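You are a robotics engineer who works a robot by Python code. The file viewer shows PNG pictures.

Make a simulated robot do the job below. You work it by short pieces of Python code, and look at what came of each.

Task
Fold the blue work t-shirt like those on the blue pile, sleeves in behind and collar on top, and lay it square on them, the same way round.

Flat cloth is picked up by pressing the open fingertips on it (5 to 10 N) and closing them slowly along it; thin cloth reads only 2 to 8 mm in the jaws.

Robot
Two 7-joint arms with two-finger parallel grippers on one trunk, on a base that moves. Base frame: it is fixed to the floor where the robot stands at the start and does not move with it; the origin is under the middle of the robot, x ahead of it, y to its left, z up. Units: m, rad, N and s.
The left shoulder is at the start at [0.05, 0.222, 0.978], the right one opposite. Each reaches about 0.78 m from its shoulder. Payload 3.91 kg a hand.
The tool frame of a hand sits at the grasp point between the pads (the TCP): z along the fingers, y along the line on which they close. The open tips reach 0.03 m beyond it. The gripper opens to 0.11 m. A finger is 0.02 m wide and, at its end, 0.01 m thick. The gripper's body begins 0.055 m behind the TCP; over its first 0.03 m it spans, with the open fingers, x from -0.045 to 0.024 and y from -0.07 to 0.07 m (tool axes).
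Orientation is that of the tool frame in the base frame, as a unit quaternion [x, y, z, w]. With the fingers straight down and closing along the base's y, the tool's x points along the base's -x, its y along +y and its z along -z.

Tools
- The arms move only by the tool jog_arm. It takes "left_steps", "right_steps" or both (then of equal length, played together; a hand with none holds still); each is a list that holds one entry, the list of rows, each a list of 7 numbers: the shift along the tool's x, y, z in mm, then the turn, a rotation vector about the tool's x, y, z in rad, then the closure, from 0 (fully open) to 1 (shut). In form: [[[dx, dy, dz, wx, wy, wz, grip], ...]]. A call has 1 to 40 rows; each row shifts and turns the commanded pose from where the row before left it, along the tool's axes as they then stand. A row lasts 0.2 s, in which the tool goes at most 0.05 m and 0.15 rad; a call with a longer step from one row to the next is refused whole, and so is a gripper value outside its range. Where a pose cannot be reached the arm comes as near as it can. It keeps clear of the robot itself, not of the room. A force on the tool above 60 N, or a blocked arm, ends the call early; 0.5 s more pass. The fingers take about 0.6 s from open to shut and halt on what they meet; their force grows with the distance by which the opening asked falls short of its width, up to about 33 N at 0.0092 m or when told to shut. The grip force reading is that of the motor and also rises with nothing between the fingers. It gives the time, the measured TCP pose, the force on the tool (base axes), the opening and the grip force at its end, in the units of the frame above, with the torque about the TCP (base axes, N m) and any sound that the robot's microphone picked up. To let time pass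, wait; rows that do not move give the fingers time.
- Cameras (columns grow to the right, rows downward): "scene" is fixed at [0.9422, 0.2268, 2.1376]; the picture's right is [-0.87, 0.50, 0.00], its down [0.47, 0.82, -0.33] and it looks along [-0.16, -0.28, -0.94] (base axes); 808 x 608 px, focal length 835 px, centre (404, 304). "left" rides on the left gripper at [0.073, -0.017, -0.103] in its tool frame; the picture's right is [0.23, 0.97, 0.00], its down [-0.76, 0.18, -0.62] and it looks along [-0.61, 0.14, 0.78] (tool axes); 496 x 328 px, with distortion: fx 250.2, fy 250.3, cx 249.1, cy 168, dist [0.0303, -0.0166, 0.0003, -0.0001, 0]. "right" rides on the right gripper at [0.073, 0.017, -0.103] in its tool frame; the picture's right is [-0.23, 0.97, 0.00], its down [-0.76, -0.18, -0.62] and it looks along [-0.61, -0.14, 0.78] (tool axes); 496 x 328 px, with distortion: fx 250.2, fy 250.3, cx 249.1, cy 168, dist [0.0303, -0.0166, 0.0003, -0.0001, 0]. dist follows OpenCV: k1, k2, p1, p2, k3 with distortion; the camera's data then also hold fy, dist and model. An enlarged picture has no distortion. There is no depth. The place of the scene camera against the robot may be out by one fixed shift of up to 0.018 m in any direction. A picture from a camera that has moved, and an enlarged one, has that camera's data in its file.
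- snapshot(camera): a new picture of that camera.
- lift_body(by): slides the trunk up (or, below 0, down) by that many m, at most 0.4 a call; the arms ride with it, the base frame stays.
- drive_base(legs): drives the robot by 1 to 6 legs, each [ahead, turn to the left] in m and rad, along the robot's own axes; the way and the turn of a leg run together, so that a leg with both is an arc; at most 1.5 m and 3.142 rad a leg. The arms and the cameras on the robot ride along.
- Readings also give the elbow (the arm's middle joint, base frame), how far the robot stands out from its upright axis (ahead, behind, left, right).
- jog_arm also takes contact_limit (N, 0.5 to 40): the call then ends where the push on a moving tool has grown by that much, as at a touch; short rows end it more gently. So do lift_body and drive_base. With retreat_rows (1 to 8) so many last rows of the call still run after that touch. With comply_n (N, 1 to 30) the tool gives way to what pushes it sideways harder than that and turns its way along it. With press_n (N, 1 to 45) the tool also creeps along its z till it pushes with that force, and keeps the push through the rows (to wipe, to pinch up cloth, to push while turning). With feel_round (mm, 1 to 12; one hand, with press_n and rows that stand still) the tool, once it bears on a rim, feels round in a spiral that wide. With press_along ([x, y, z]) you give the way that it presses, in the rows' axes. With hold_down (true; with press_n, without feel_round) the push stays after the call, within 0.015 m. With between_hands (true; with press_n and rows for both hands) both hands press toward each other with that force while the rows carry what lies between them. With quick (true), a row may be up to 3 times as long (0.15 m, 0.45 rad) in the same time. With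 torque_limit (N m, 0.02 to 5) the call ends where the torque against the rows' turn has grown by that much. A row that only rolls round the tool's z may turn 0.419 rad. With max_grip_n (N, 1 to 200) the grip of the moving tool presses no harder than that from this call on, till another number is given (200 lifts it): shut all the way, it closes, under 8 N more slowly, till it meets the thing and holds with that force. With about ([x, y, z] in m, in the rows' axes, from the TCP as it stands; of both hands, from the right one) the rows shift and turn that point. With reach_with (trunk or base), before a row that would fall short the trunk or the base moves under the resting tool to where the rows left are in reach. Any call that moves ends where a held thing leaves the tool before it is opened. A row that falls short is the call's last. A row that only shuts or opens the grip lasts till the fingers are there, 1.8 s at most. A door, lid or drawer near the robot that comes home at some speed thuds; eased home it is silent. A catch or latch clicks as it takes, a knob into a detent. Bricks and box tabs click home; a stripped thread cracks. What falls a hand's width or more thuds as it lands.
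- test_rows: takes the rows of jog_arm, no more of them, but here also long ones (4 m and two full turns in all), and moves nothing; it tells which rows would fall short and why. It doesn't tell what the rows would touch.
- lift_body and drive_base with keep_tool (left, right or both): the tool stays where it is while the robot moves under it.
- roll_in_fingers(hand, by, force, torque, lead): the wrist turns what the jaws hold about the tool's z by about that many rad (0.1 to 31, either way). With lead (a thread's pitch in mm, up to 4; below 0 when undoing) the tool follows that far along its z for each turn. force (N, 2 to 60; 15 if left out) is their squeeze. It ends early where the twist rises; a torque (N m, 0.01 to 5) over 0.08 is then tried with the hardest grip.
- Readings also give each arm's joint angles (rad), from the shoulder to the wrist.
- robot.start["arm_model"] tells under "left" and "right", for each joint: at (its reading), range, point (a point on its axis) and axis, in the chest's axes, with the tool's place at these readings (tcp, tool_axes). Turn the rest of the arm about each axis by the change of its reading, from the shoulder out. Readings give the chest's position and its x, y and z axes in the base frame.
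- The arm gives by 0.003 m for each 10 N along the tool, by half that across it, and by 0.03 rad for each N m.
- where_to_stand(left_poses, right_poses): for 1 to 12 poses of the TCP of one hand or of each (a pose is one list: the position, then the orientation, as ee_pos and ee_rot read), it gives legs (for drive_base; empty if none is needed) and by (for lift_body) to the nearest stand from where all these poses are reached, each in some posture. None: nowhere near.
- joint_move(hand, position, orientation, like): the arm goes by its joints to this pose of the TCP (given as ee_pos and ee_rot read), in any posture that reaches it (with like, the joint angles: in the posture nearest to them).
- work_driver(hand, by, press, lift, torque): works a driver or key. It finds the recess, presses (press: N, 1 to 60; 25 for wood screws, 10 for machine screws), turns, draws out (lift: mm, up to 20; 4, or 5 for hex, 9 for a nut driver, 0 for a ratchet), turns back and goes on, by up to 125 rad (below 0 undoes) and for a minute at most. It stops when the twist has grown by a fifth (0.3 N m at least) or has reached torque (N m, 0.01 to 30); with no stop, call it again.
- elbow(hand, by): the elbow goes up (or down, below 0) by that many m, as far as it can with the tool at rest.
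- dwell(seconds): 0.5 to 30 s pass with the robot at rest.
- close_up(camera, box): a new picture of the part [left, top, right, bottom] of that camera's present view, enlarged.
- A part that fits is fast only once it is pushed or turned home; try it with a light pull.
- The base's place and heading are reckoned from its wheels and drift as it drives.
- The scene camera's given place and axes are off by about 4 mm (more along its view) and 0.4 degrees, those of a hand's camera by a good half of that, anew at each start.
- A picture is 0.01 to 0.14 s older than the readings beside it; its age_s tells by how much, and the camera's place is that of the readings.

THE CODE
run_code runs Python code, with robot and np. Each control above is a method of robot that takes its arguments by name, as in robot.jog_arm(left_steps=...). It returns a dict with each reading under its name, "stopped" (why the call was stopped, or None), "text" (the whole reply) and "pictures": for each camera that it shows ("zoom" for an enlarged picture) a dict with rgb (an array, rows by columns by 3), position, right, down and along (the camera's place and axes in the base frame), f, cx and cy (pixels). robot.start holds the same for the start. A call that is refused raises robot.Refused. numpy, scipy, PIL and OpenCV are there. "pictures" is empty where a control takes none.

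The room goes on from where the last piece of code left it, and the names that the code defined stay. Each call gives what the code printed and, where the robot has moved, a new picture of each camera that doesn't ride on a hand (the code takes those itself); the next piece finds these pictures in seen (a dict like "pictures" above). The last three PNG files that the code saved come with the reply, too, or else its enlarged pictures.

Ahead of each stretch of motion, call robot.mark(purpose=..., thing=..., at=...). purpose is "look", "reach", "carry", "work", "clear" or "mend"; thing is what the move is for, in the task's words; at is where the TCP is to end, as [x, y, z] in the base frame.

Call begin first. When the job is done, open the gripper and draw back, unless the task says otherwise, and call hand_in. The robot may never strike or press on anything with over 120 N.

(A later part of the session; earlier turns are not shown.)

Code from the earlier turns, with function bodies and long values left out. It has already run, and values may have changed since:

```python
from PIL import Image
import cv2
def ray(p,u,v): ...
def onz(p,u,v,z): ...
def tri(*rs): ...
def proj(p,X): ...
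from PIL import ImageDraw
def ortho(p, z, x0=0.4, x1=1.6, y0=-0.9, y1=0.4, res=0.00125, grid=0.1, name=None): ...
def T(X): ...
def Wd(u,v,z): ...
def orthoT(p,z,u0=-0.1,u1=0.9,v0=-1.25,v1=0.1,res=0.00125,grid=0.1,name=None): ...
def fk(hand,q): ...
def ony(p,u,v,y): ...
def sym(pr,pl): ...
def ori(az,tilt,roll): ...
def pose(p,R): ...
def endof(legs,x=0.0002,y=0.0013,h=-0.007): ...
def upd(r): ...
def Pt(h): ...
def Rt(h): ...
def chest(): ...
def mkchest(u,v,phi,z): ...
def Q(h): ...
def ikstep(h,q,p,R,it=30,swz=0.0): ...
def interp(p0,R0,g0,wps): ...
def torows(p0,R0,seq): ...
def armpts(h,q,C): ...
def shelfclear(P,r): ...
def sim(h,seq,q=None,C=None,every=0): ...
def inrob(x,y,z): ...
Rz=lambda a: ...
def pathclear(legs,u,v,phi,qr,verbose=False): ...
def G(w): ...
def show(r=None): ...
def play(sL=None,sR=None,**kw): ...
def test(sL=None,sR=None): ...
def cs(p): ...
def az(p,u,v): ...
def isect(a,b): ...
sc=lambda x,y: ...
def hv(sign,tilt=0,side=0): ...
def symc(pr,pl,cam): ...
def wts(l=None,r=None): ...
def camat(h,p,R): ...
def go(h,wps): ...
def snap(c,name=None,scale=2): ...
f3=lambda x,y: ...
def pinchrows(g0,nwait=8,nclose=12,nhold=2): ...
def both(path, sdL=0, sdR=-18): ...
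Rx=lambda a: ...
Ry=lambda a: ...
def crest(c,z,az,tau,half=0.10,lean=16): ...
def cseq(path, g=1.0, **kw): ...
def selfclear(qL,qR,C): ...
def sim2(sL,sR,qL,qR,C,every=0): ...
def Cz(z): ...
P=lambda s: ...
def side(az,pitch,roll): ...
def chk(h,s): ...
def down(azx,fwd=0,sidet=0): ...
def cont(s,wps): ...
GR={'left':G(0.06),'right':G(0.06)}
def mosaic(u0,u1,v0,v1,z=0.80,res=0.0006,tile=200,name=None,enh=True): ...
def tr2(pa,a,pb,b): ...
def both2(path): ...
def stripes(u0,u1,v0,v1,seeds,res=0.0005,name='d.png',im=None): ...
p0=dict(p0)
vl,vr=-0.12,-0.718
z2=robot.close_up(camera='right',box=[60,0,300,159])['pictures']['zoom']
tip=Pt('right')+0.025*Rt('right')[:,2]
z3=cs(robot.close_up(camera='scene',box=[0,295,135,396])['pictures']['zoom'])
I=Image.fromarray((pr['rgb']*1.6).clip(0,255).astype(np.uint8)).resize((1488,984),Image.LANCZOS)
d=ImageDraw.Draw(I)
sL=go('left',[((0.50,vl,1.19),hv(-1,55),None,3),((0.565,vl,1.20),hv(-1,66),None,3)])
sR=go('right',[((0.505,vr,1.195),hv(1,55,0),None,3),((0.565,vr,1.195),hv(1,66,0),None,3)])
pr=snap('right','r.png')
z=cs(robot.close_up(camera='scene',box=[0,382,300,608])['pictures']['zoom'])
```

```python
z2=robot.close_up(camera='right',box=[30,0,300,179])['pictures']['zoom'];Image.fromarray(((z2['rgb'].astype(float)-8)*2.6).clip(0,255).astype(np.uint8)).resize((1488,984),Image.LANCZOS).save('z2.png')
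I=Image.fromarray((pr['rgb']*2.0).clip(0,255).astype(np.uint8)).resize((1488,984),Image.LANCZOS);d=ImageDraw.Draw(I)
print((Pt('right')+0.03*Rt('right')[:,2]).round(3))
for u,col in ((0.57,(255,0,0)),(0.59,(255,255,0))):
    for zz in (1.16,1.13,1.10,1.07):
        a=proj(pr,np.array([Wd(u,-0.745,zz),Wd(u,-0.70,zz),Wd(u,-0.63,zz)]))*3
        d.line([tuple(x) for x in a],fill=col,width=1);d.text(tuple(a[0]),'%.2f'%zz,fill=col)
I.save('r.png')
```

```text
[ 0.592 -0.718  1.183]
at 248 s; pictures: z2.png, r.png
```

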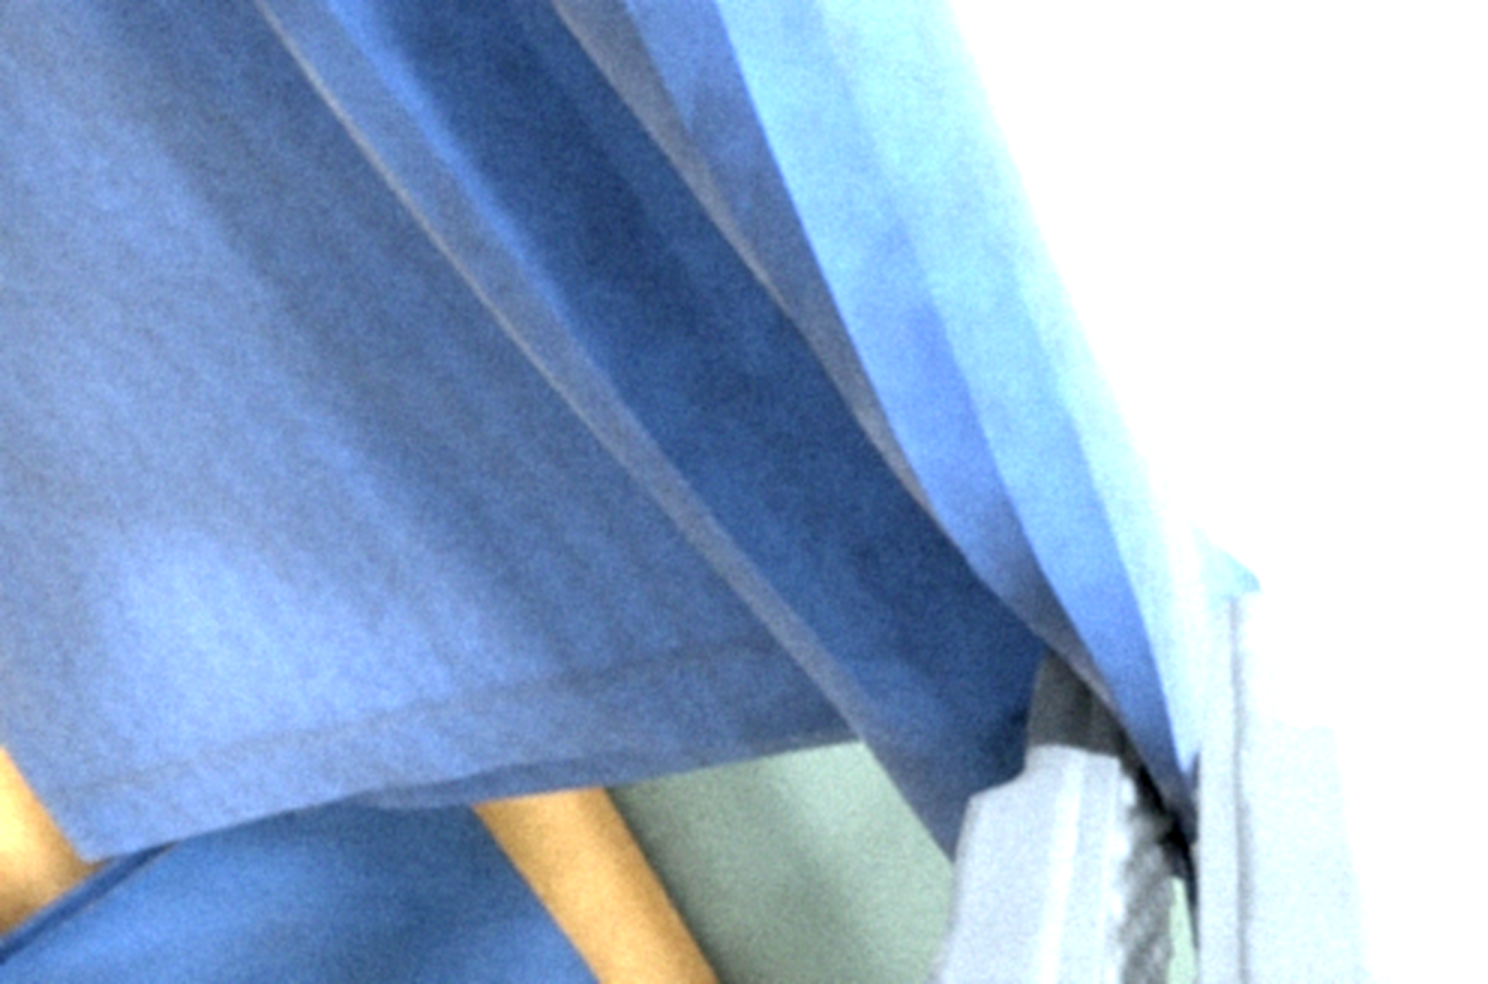

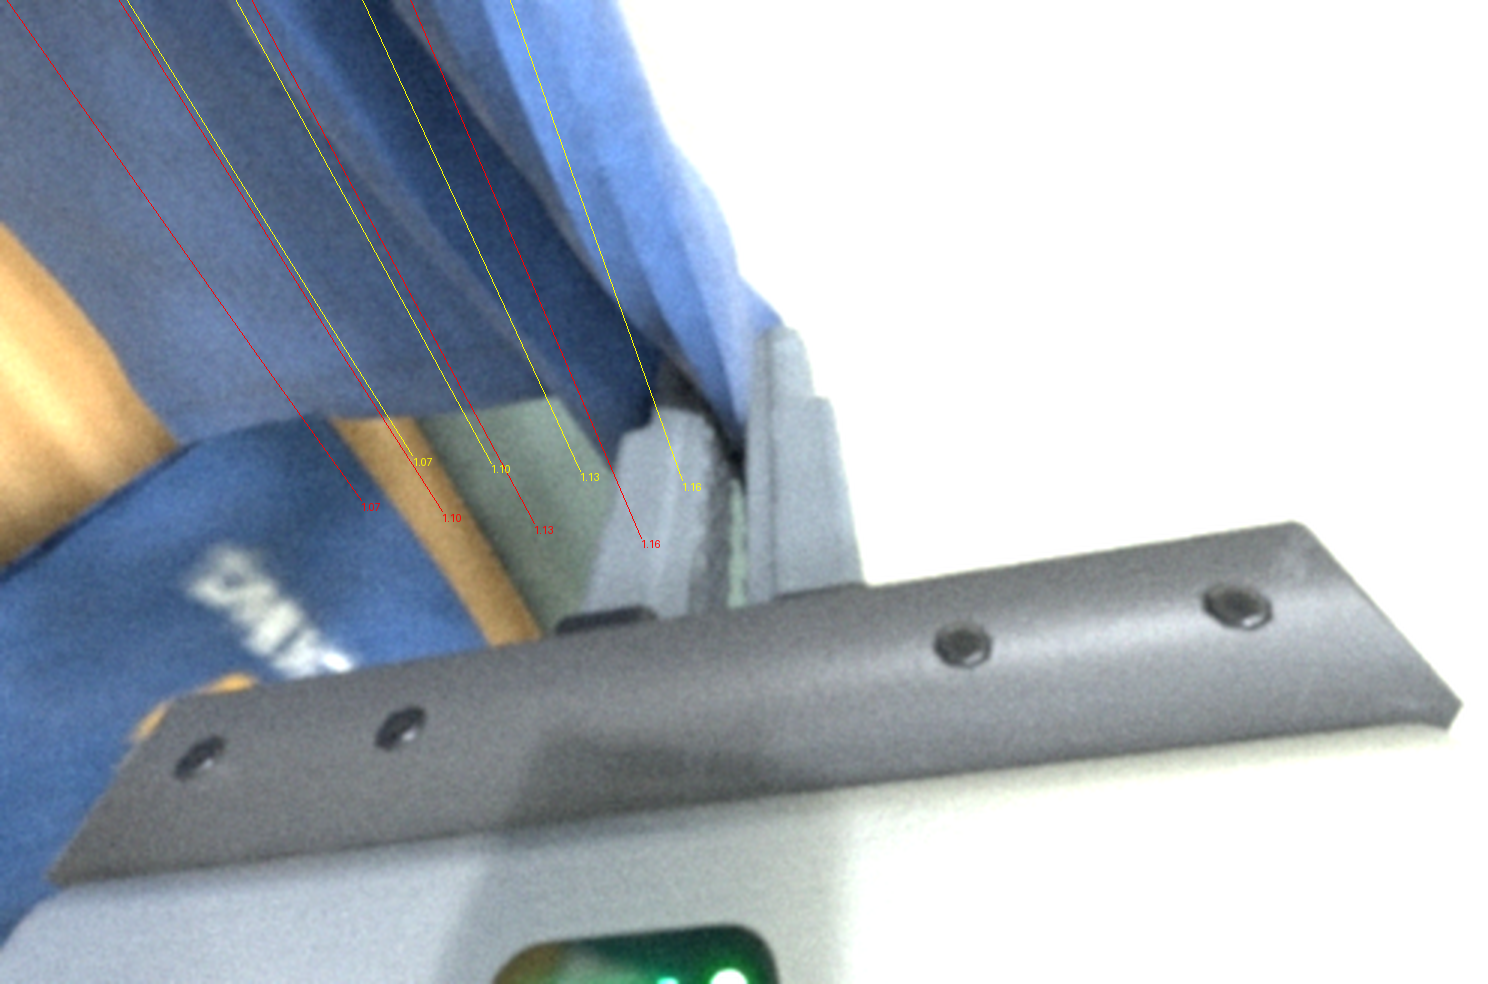

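```python
sL,sR=both2([(0.555,1.178,62,0,2),(0.50,1.135,48,-4,4),(0.425,1.057,27,-10,5),(0.385,1.02,20,-12,2),(0.25,0.878,8,-16,7),(0.212,0.848,12,-18,2),(0.186,0.84,14,-18,2)])
# the right jaws hold a deeper ridge, so they end a little further out
sR=[(p_+np.array([0.012*min(1,max(0,(i-12)/8)),0,0]),R_,g_) for i,(p_,R_,g_) in enumerate(sR)]
print(chk('left',sL),chk('right',sR));sim2(sL,sR,Q('left'),Q('right'),chest(),0)
robot.mark(purpose='work',thing='blue work t-shirt',at=list(map(float,Wd(0.198,vr,0.84))))
r=play(sL,sR)
pr=snap('right','r.png')
im=stripes(0.10,0.66,-0.80,-0.05,[(0.338,-0.36)],res=0.0006)
Image.fromarray((im*1.6).clip(0,255).astype(np.uint8)).save('m.png')
```

```text
(np.float64(28.0), np.float64(0.073), 24) (np.float64(27.2), np.float64(0.076), 24)
L [0.    0.    0.431 0.174] R [0.    0.    0.03  0.166] arm-arm, arm-body [0.334 0.116]
stopped: None
left [ 0.1848 -0.1202  0.8407] z [ 0.24 -0.   -0.97] x [ 0. -1.  0.] w 0.0037 gf 30.6 F [1.5 1.1 0.8] elb [0.011 0.124 1.11 ] q [ 1.68  1.26 -2.07  2.44 -2.09  1.2  -0.34]
right [ 0.198  -0.7157  0.8428] z [ 0.23 -0.3  -0.93] x [ 0.07  0.95 -0.29] w 0.0054 gf 32.8 F [0.2 1.4 4.4] elb [ 0.004 -0.894  1.093] q [ 1.36  1.46 -1.76  2.44 -2.25  1.5  -0.41]
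chest [-0.122 -0.384  1.108] 2.8 out [0.36, 0.29, 0.56, 0.58] t 253.7
[(0.338, -0.36), (np.float32(0.339), -0.42), (np.float32(0.337), -0.48), (np.float32(0.334), -0.54), (np.float32(0.328), -0.6), (np.float32(0.315), -0.66), (np.float32(0.307), -0.72), (np.float32(0.303), -0.78)]
at 254 s; pictures: scene, r.png, d.png, m.png
```

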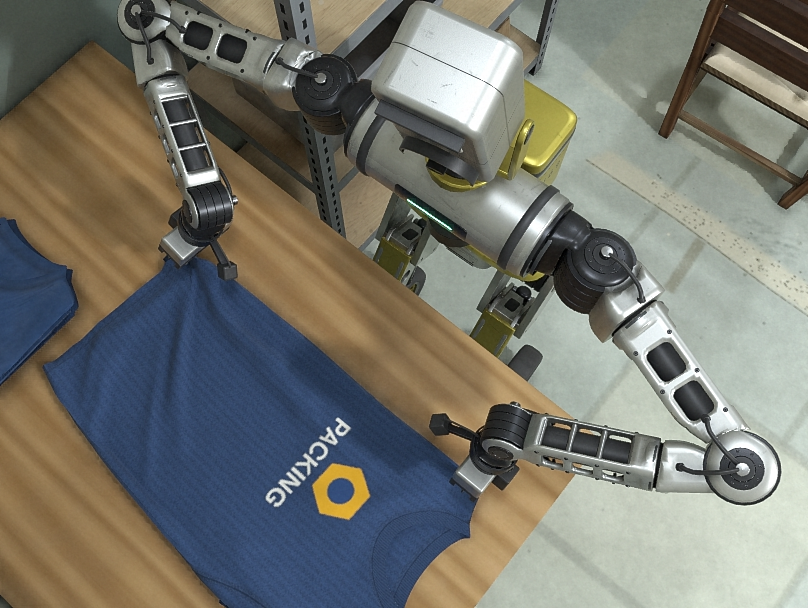

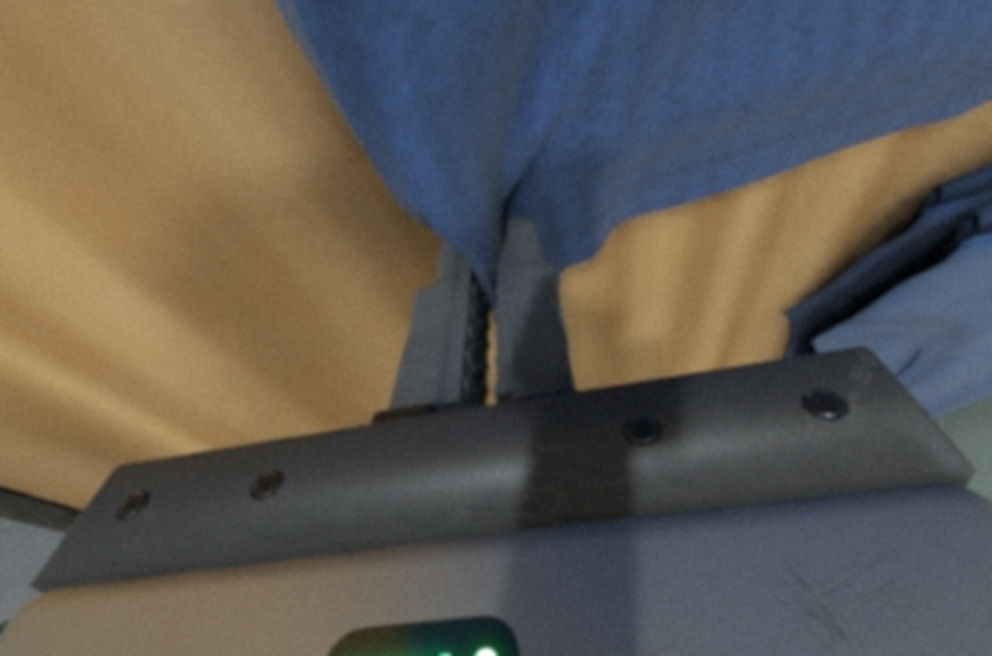

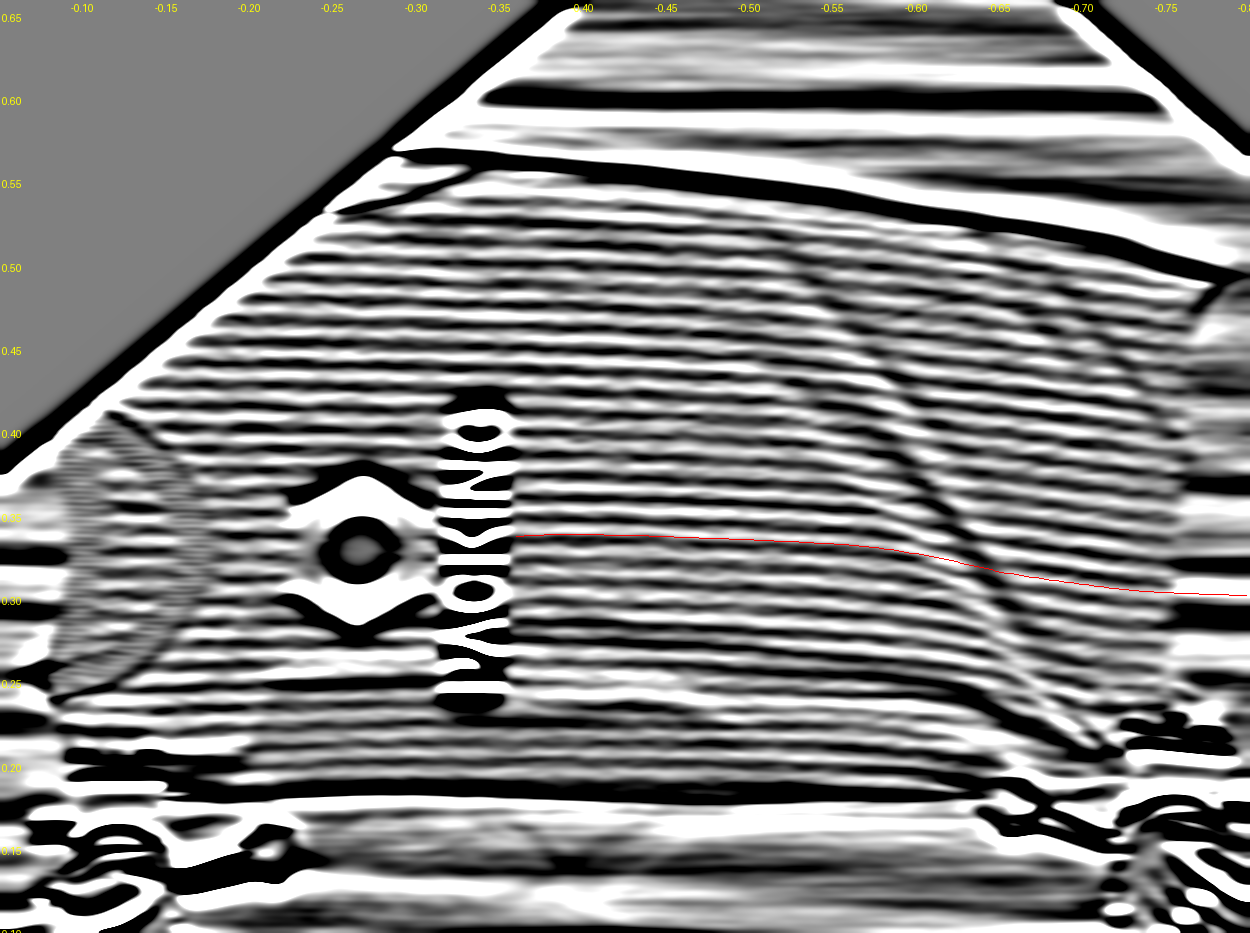

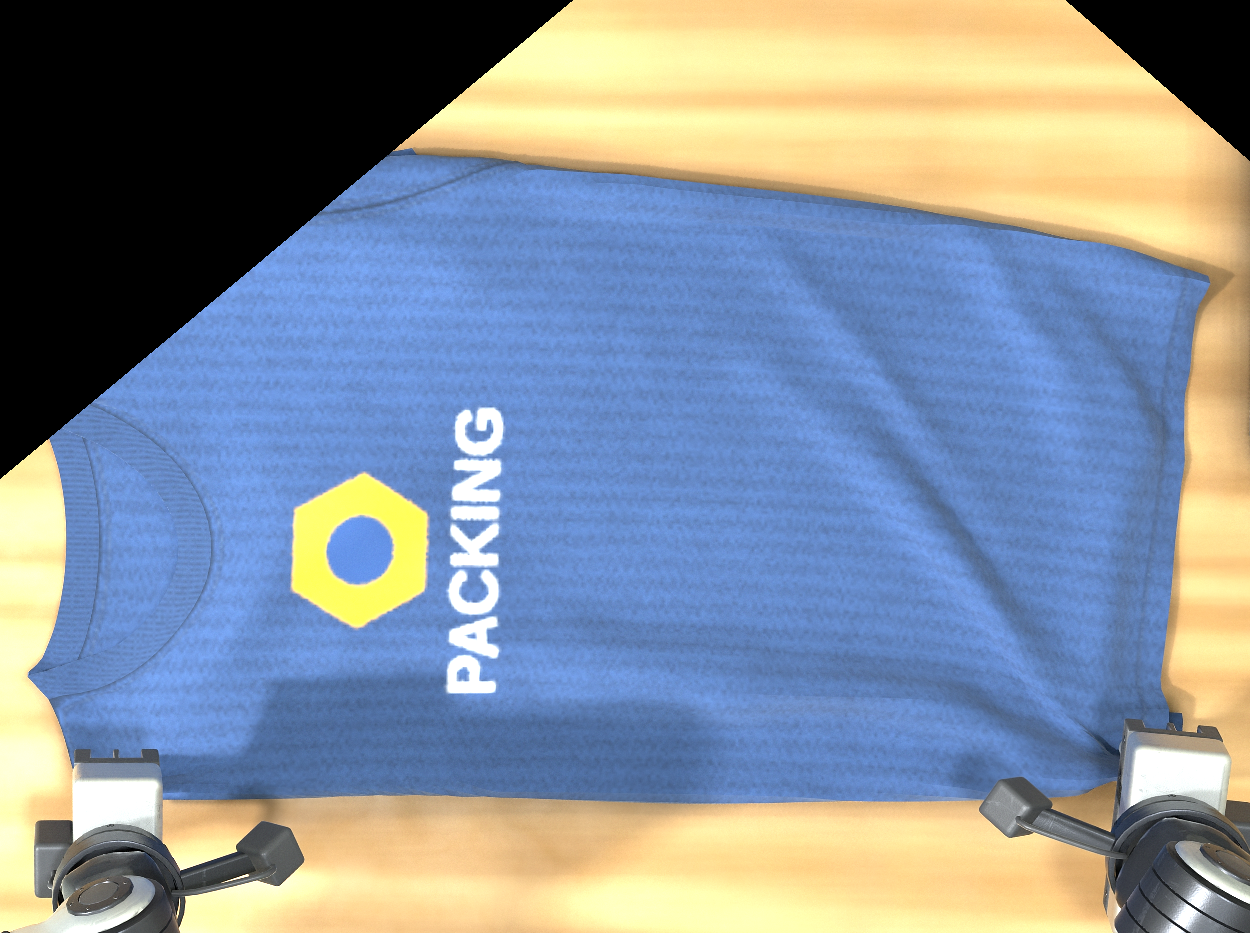

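```python
for zz in (0.80,0.83,0.86,0.9): print(zz,T(onz(z3,333,292,zz)).round(3))
for zz in (0.80,0.83,0.86,0.9): print(zz,T(onz(z2,90/3,858/3,zz)).round(3))
zz3=cs(robot.close_up(camera='scene',box=[20,330,155,431])['pictures']['zoom']);Image.fromarray((zz3['rgb']*1.8).clip(0,255).astype(np.uint8)).save('z3.png')
zz3=cs(robot.close_up(camera='scene',box=[120,235,255,336])['pictures']['zoom']);Image.fromarray((zz3['rgb']*1.8).clip(0,255).astype(np.uint8)).save('z4.png')
g=orthoT(p0,0.80,0.13,0.65,-0.70,-0.45,0.0005,0).mean(2).mean(1);g=g-cv2.GaussianBlur(g[:,None].astype(np.float32),(0,0),12)[:,0]
F=np.abs(np.fft.rfft(g[60:-60]*np.hanning(len(g)-120),8192));k=np.argmax(F[100:])+100;print('stripe period at start',8192/k*0.0005)
g=im[250:680,880:1080].mean(2)
for c in (slice(0,60),slice(140,200)):
    a=g[:,c].mean(1);a=a-cv2.GaussianBlur(a[:,None].astype(np.float32),(0,0),12)[:,0]
    F=np.abs(np.fft.rfft(a*np.hanning(len(a)),8192));k=np.argmax(F[200:])+200;print('now',8192/k*0.0006)
```

```text
0.8 [ 0.453 -0.788  0.8  ]
0.83 [ 0.451 -0.772  0.83 ]
0.86 [ 0.449 -0.757  0.86 ]
0.9 [ 0.447 -0.736  0.9  ]
0.8 [ 0.619 -0.8    0.8  ]
0.83 [ 0.609 -0.789  0.83 ]
0.86 [ 0.6   -0.779  0.86 ]
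0.9 [ 0.587 -0.765  0.9  ]
stripe period at start 0.013003174603174603
now 0.012166336633663365
now 0.013037665782493367
at 254 s; pictures: z3.png, z4.png
```

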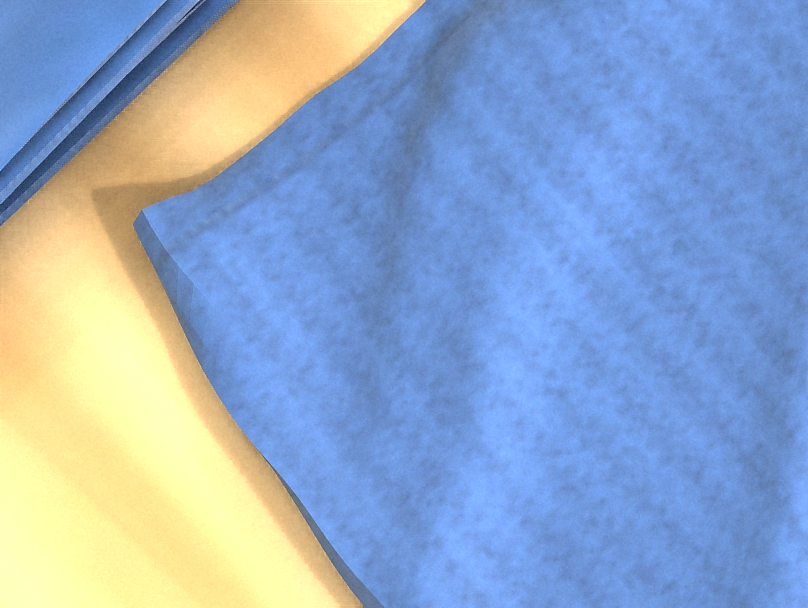

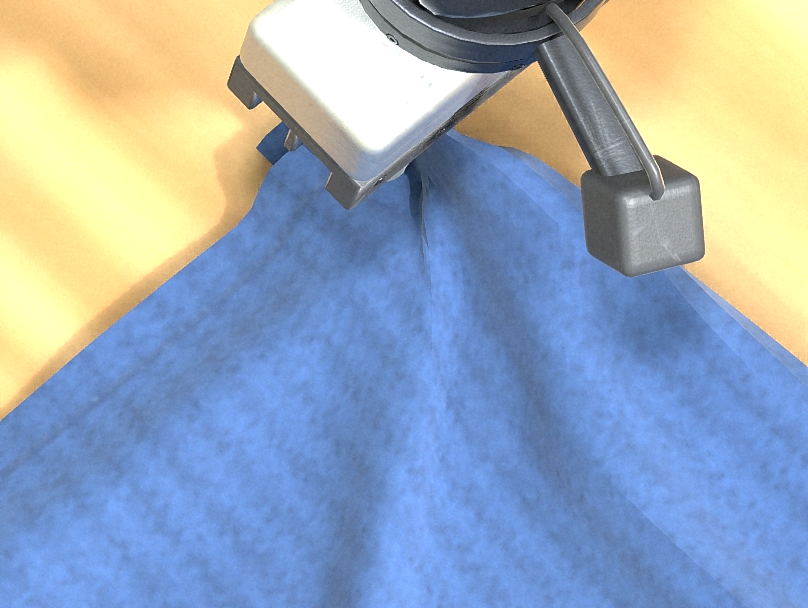

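```python
sL=go('left',[((0.184,vl,0.844),hv(-1,18),G(0.025),2),((0.180,vl,0.872),hv(-1,18),G(0.05),2),((0.21,vl,0.905),hv(-1,12),G(0.055),2),((0.42,vl,0.905),hv(-1,2),G(0.058),5),((0.465,vl,0.885),hv(-1,0),G(0.058),2)])
sR=go('right',[((0.192,-0.716,0.846),hv(1,19,-18),G(0.028),2),((0.184,-0.716,0.876),hv(1,19,-18),G(0.055),2),((0.205,-0.716,0.915),hv(1,12,-18),G(0.055),2),((0.40,-0.724,0.91),hv(1,2,-18),G(0.054),5),((0.438,-0.727,0.885),hv(1,0,-18),G(0.054),2)])
print(chk('left',sL),chk('right',sR));sim2(sL,sR,Q('left'),Q('right'),chest(),0)
robot.mark(purpose='reach',thing='blue work t-shirt',at=list(map(float,Wd(0.438,-0.727,0.885))))
r=play(sL,sR);GR['left']=G(0.058);GR['right']=G(0.054)
pr=snap('right','r.png');pl=snap('left','l.png')
orthoT(pl,0.803,0.3,0.62,-0.25,0.0,0.0004,0.02,'o.png')
im=mosaic(0.10,0.66,-0.82,-0.04,name='m.png')
```

```text
(np.float64(42.0), np.float64(0.052), 13) (np.float64(39.0), np.float64(0.061), 13)
L [0.01  0.017 0.431 0.175] R [0.021 0.037 0.025 0.164] arm-arm, arm-body [0.334 0.103]
stopped: None
left [ 0.1821 -0.1203  0.8584] z [ 0.31  0.   -0.95] x [ 0. -1. -0.] w 0.0377 gf 0.1 F [ 1.9 -0.8 -1.8] elb [-0.003  0.128  1.11 ] q [ 1.7   1.31 -2.04  2.51 -2.14  1.24 -0.31]
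right [ 0.1914 -0.717   0.848 ] z [ 0.3  -0.31 -0.9 ] x [ 0.11  0.95 -0.29] w 0.0415 gf 0.2 F [-1.4  0.3  2.5] elb [-0.01  -0.897  1.095] q [ 1.33  1.51 -1.77  2.51 -2.37  1.49 -0.34]
chest [-0.122 -0.384  1.108] 2.8 out [0.35, 0.29, 0.57, 0.58] t 255.4
at 256 s; pictures: scene, l.png, o.png, m.png
```

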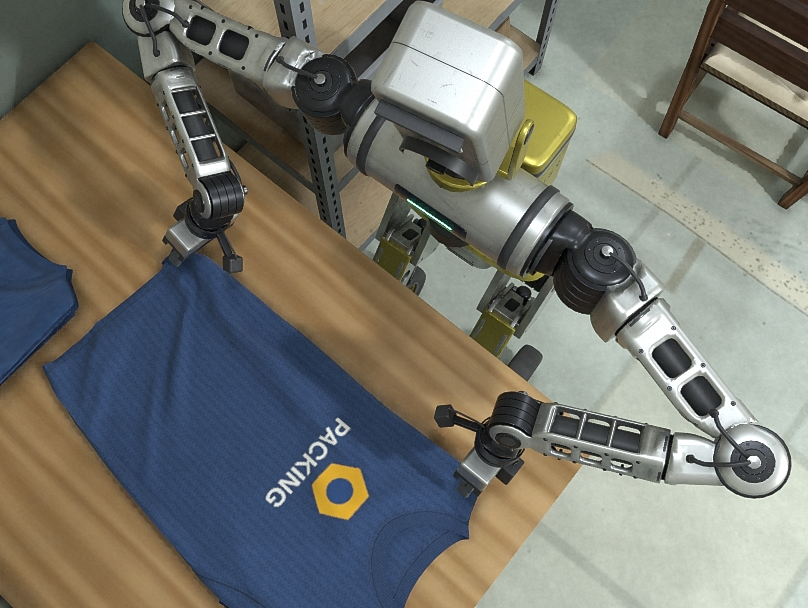

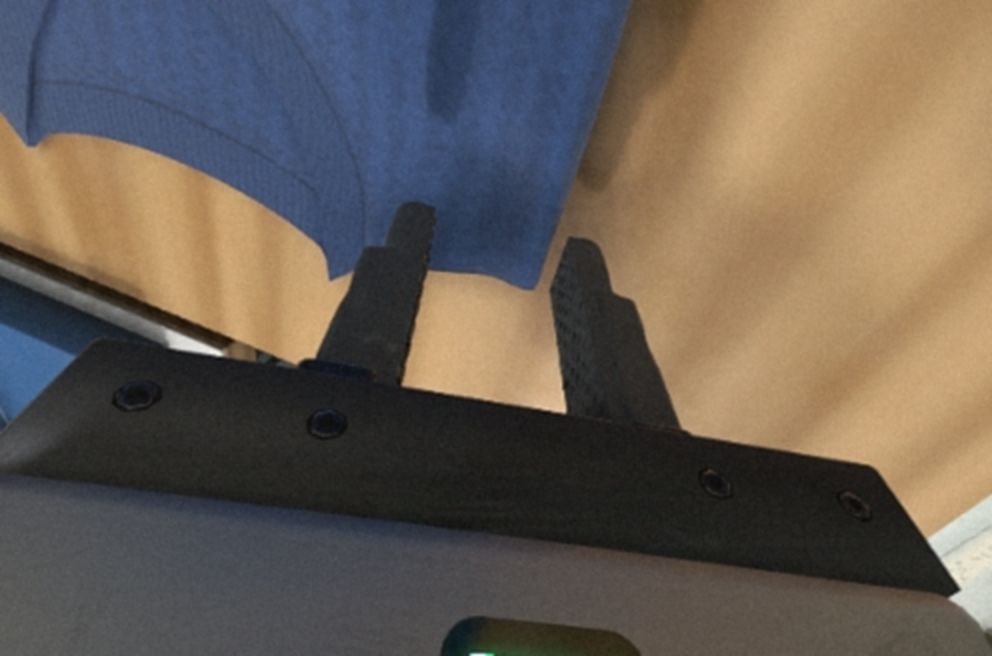

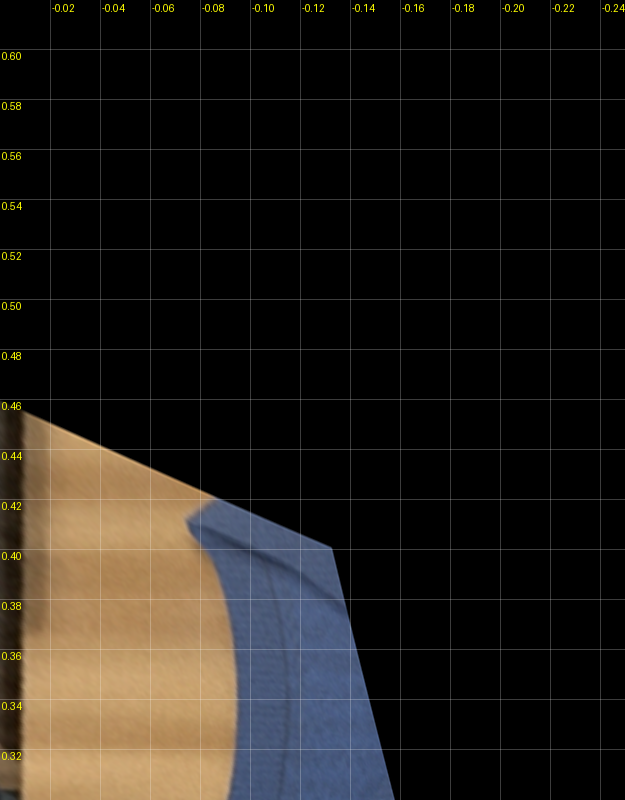

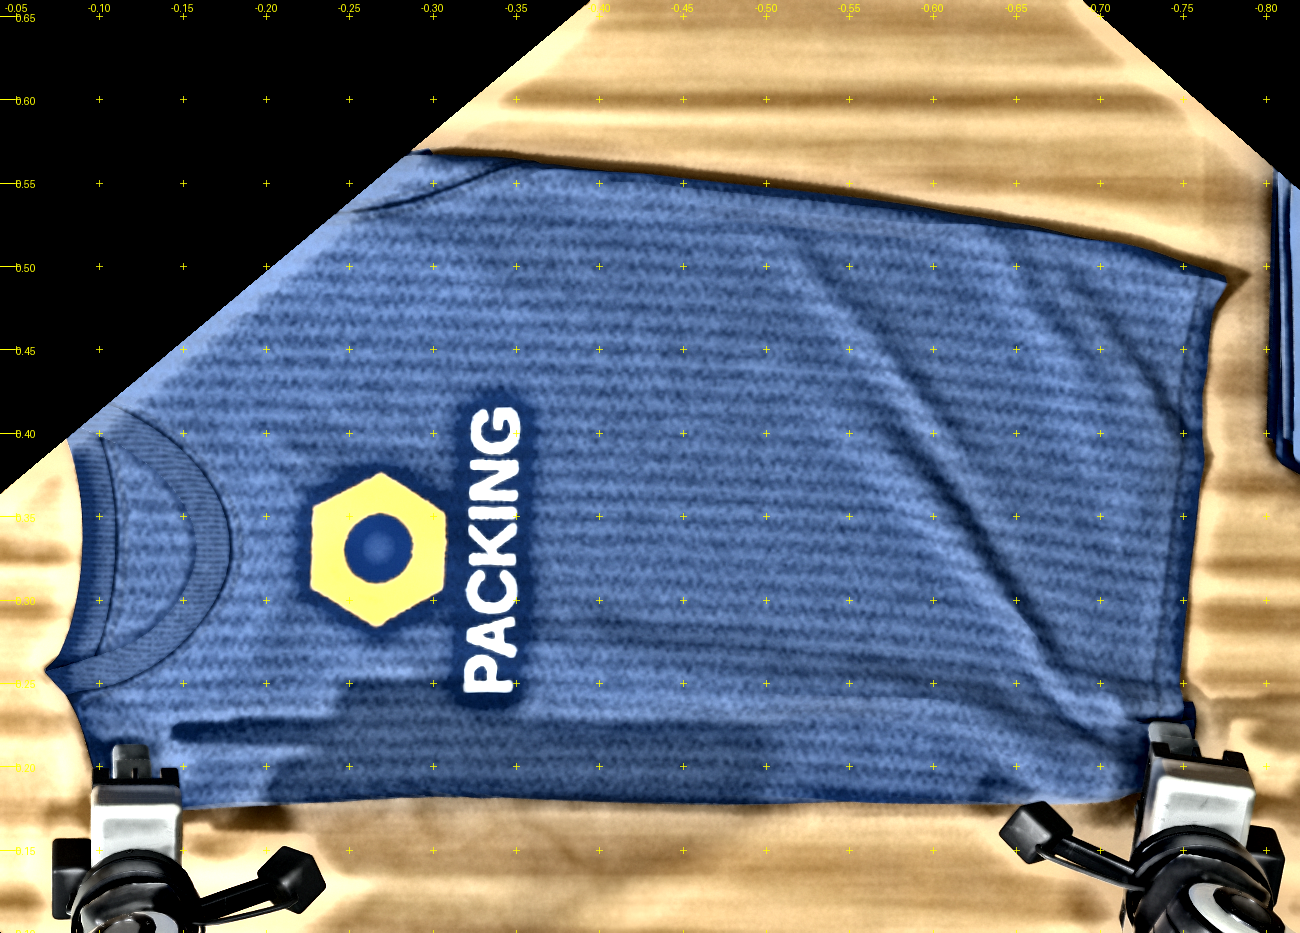

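```python
print(r['text'][-700:])
GR['left']=G(0.04);GR['right']=G(0.042)
sL=go('left',[((0.184,vl,0.88),hv(-1,11),G(0.05),2),((0.22,vl,0.905),hv(-1,8),G(0.055),2),((0.42,vl,0.905),hv(-1,2),G(0.058),5),((0.465,vl,0.885),hv(-1,0),G(0.058),2)])
sR=go('right',[((0.187,-0.716,0.88),hv(1,9,-18),G(0.055),2),((0.21,-0.716,0.915),hv(1,5,-18),G(0.055),2),((0.40,-0.724,0.91),hv(1,2,-18),G(0.054),5),((0.438,-0.727,0.885),hv(1,0,-18),G(0.054),2)])
print(chk('left',sL),chk('right',sR));sim2(sL,sR,Q('left'),Q('right'),chest(),0);test(sL,sR)
```

```text
: [0.02, 0.04, -0.04]
right_width: 0.0415
right_gripper_force: 0.2
right_joint angles: [1.333, 1.506, -1.772, 2.508, -2.368, 1.489, -0.342]
right_elbow: [0.861, -0.67, 1.095]
right hand out of reach, approached as far as the arm can: row 3 (row 3: joint 4 at its end (1 is at the shoulder); short by 0.012 m and 0.0 rad)
left joints allow a turn about the tool's z of: [2.793, -3.316]
right joints allow a turn about the tool's z of: [3.316, -2.618]
trunk travel left (down, up): [-0.349, 0.134]
robot x, y, heading: [0.5778, -0.23, 0.412]
stands out: [0.35, 0.29, 0.57, 0.58]
chest position: [0.5774, -0.2278, 1.1076]
chest axes: [[0.9191, 0.394, 0.0], [-0.394, 0.9191, -0.0001], [0.0, 0.0001, 1.0]]
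(np.float64(40.0), np.float64(0.06), 11) (np.float64(38.0), np.float64(0.086), 11)
L [0.    0.    0.431 0.203] R [0.    0.    0.026 0.189] arm-arm, arm-body [0.334 0.112]
test: every row is in reach
at 256 s; pictures: scene
```

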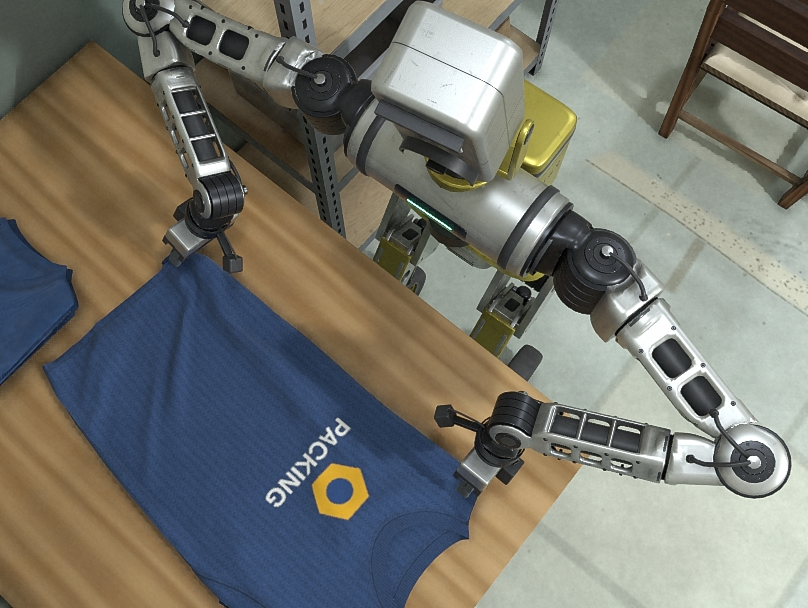

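```python
robot.mark(purpose='reach',thing='blue work t-shirt',at=list(map(float,Wd(0.438,-0.727,0.885))))
r=play(sL,sR);GR['left']=G(0.058);GR['right']=G(0.054)
pr=snap('right','r.png');pl=snap('left','l.png')
orthoT(pl,0.803,0.3,0.62,-0.25,0.0,0.0004,0.02,'o.png')
im=mosaic(0.10,0.66,-0.82,-0.04,name='m.png')
```

```text
stopped: None
left [ 0.4639 -0.1213  0.8855] z [ 0. -0. -1.] x [-0. -1.  0.] w 0.0588 gf 0.1 F [-1.8 -0.6  0.8] elb [ 0.19  -0.039  1.117] q [ 1.63  0.43 -1.85  0.86 -1.36  1.4  -1.22]
right [ 0.4382 -0.7254  0.8859] z [-0.   -0.31 -0.95] x [-0.    0.95 -0.31] w 0.0554 gf 0.0 F [-0.9 -0.7  0.4] elb [ 0.176 -0.783  1.096] q [ 1.53  0.76 -1.64  1.21 -1.85  1.62 -1.08]
chest [-0.122 -0.384  1.107] 2.8 out [0.66, 0.29, 0.4, 0.47] t 258.4
at 258 s; pictures: scene, l.png, o.png, m.png
```

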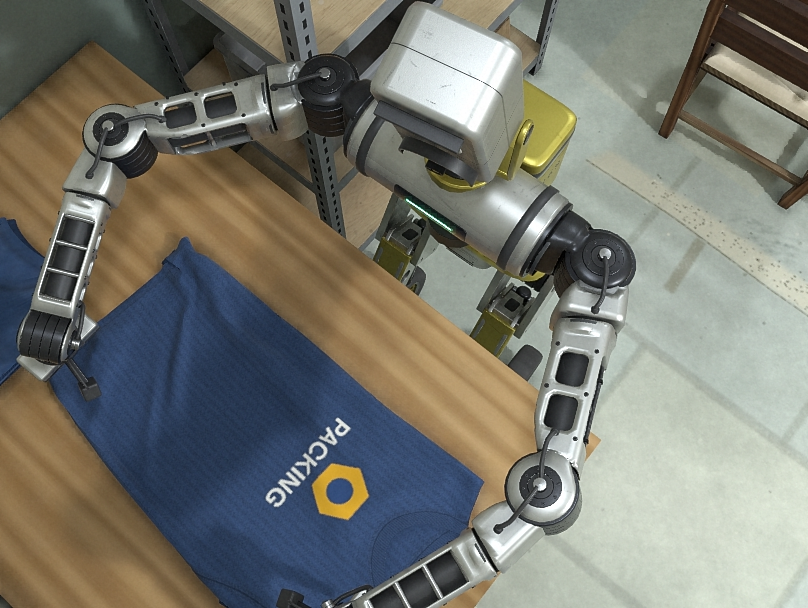

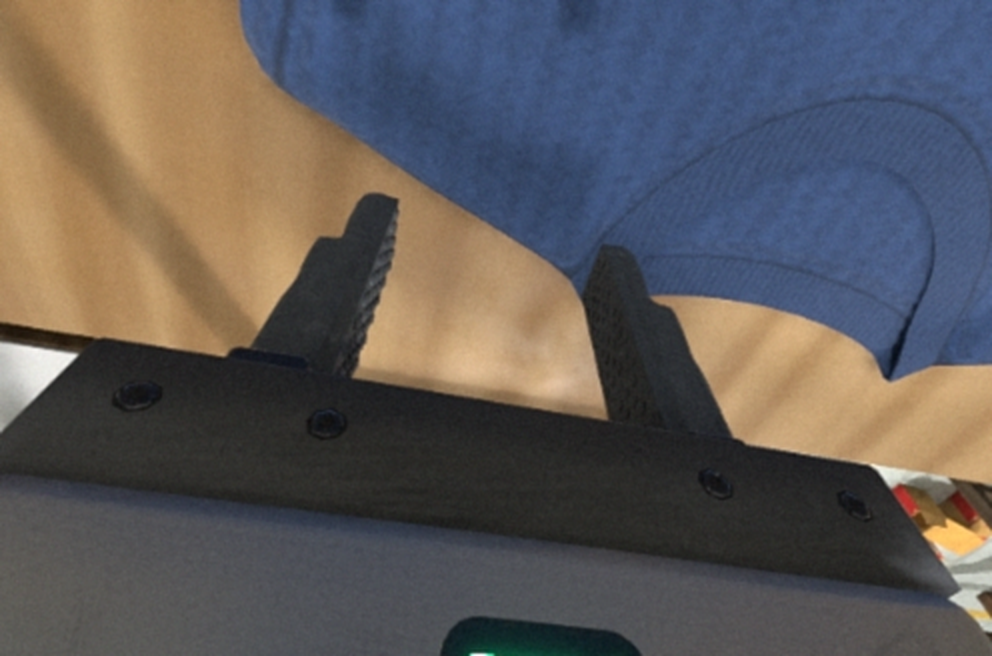

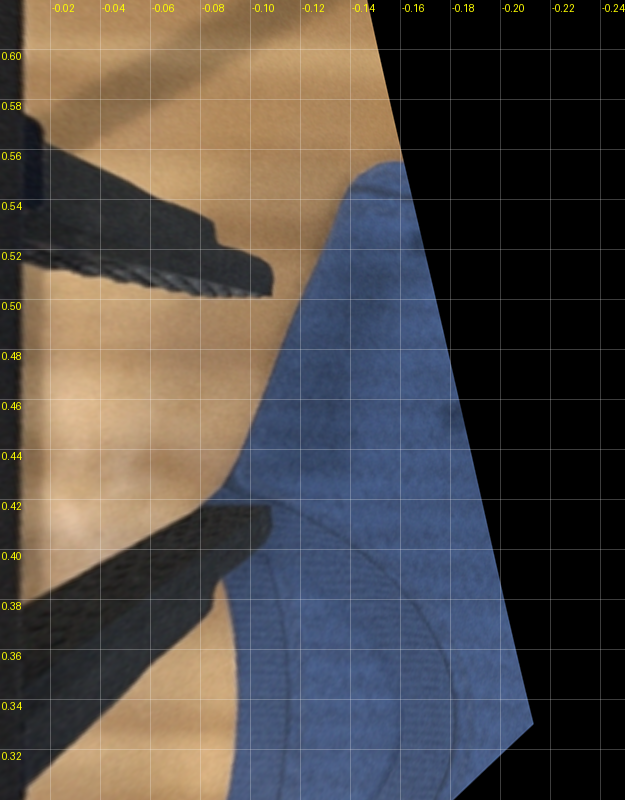

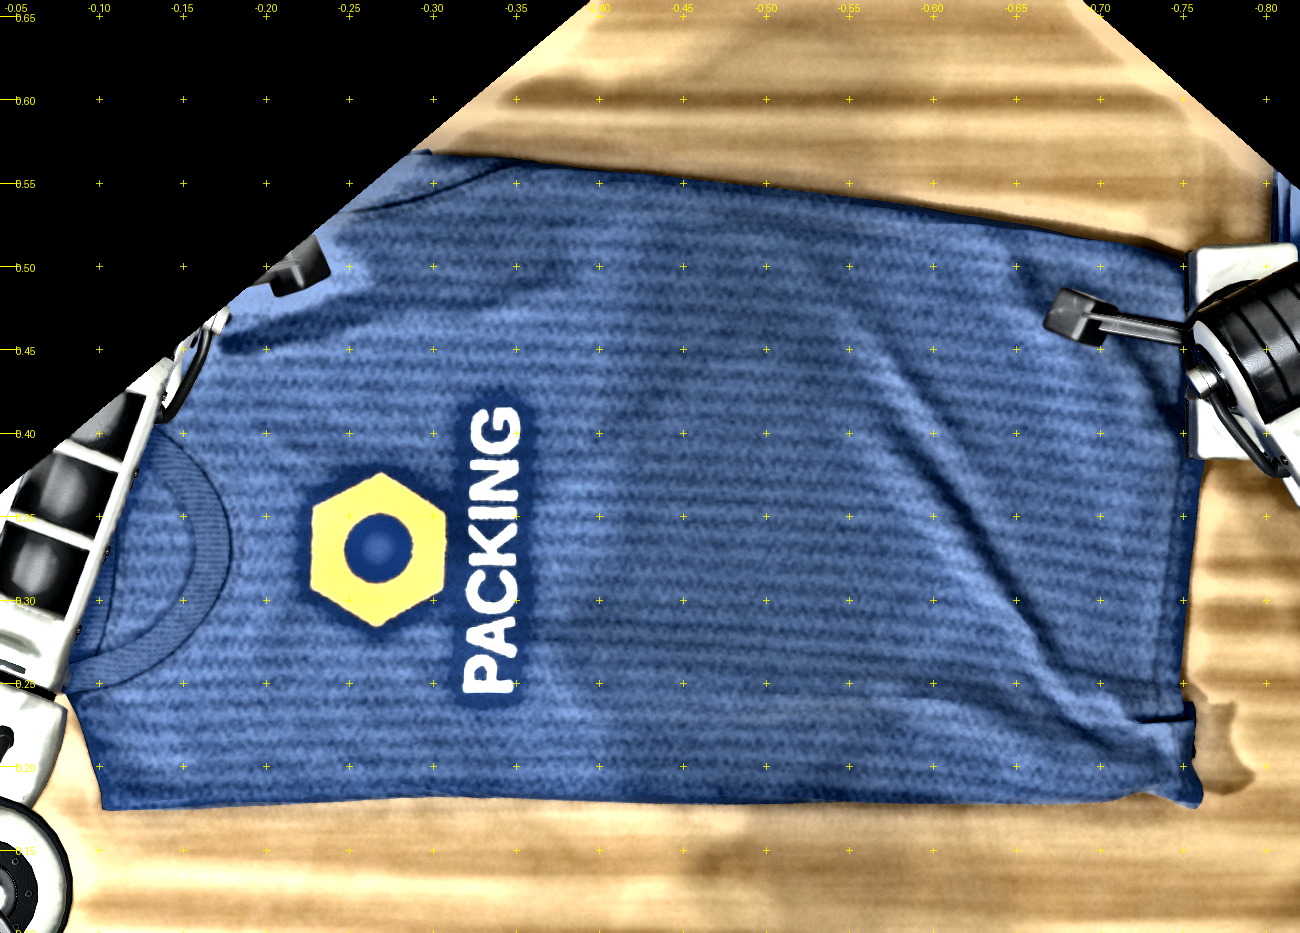

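```python
vl,vr=-0.132,-0.727
robot.mark(purpose='reach',thing='blue work t-shirt',at=list(map(float,Wd(0.462,vl,0.833))))
sL=go('left',[((0.462,vl,0.852),hv(-1,0),None,2),((0.462,vl,0.836),None,None,2)])
sR=go('right',[((0.438,vr,0.852),hv(1,0,-18),None,2),((0.438,vr,0.836),None,None,2)])
r=play(sL,sR)
r=upd(robot.jog_arm(left_steps=pinchrows(GR['left'],6,7,1),right_steps=pinchrows(GR['right'],6,7,1),press_n=8,max_grip_n=200));show(r)
GR['left']=GR['right']=1
pr=snap('right','r.png');pl=snap('left','l.png')
```

```text
stopped: None
left [ 0.4625 -0.1311  0.8357] z [ 0.  0. -1.] x [-0. -1. -0.] w 0.0588 gf 0.1 F [ 0.5 -0.6  3. ] elb [ 0.194 -0.049  1.092] q [ 1.54  0.39 -1.87  0.83 -1.39  1.32 -1.2 ]
right [ 0.4382 -0.7271  0.8353] z [ 0.01 -0.31 -0.95] x [-0.    0.95 -0.31] w 0.0544 gf 0.0 F [-2.   1.5  2.7] elb [ 0.177 -0.78   1.074] q [ 1.44  0.75 -1.66  1.17 -1.88  1.51 -1.06]
chest [-0.122 -0.384  1.107] 2.8 out [0.65, 0.29, 0.39, 0.47] t 259.7
stopped: None
left [ 0.4624 -0.1314  0.8327] z [ 0.  0. -1.] x [ 0. -1. -0.] w 0.0085 gf 4.1 F [-0.4  0.1  8. ] elb [ 0.194 -0.05   1.09 ] q [ 1.53  0.39 -1.86  0.82 -1.39  1.32 -1.2 ]
right [ 0.4384 -0.728   0.8341] z [ 0.01 -0.31 -0.95] x [-0.    0.95 -0.31] w 0.0043 gf 7.2 F [-1.   2.7  7.4] elb [ 0.177 -0.78   1.073] q [ 1.43  0.75 -1.66  1.16 -1.88  1.5  -1.06]
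chest [-0.123 -0.384  1.107] 2.8 out [0.65, 0.29, 0.38, 0.47] t 267.9
at 268 s; pictures: scene, r.png, l.png
```

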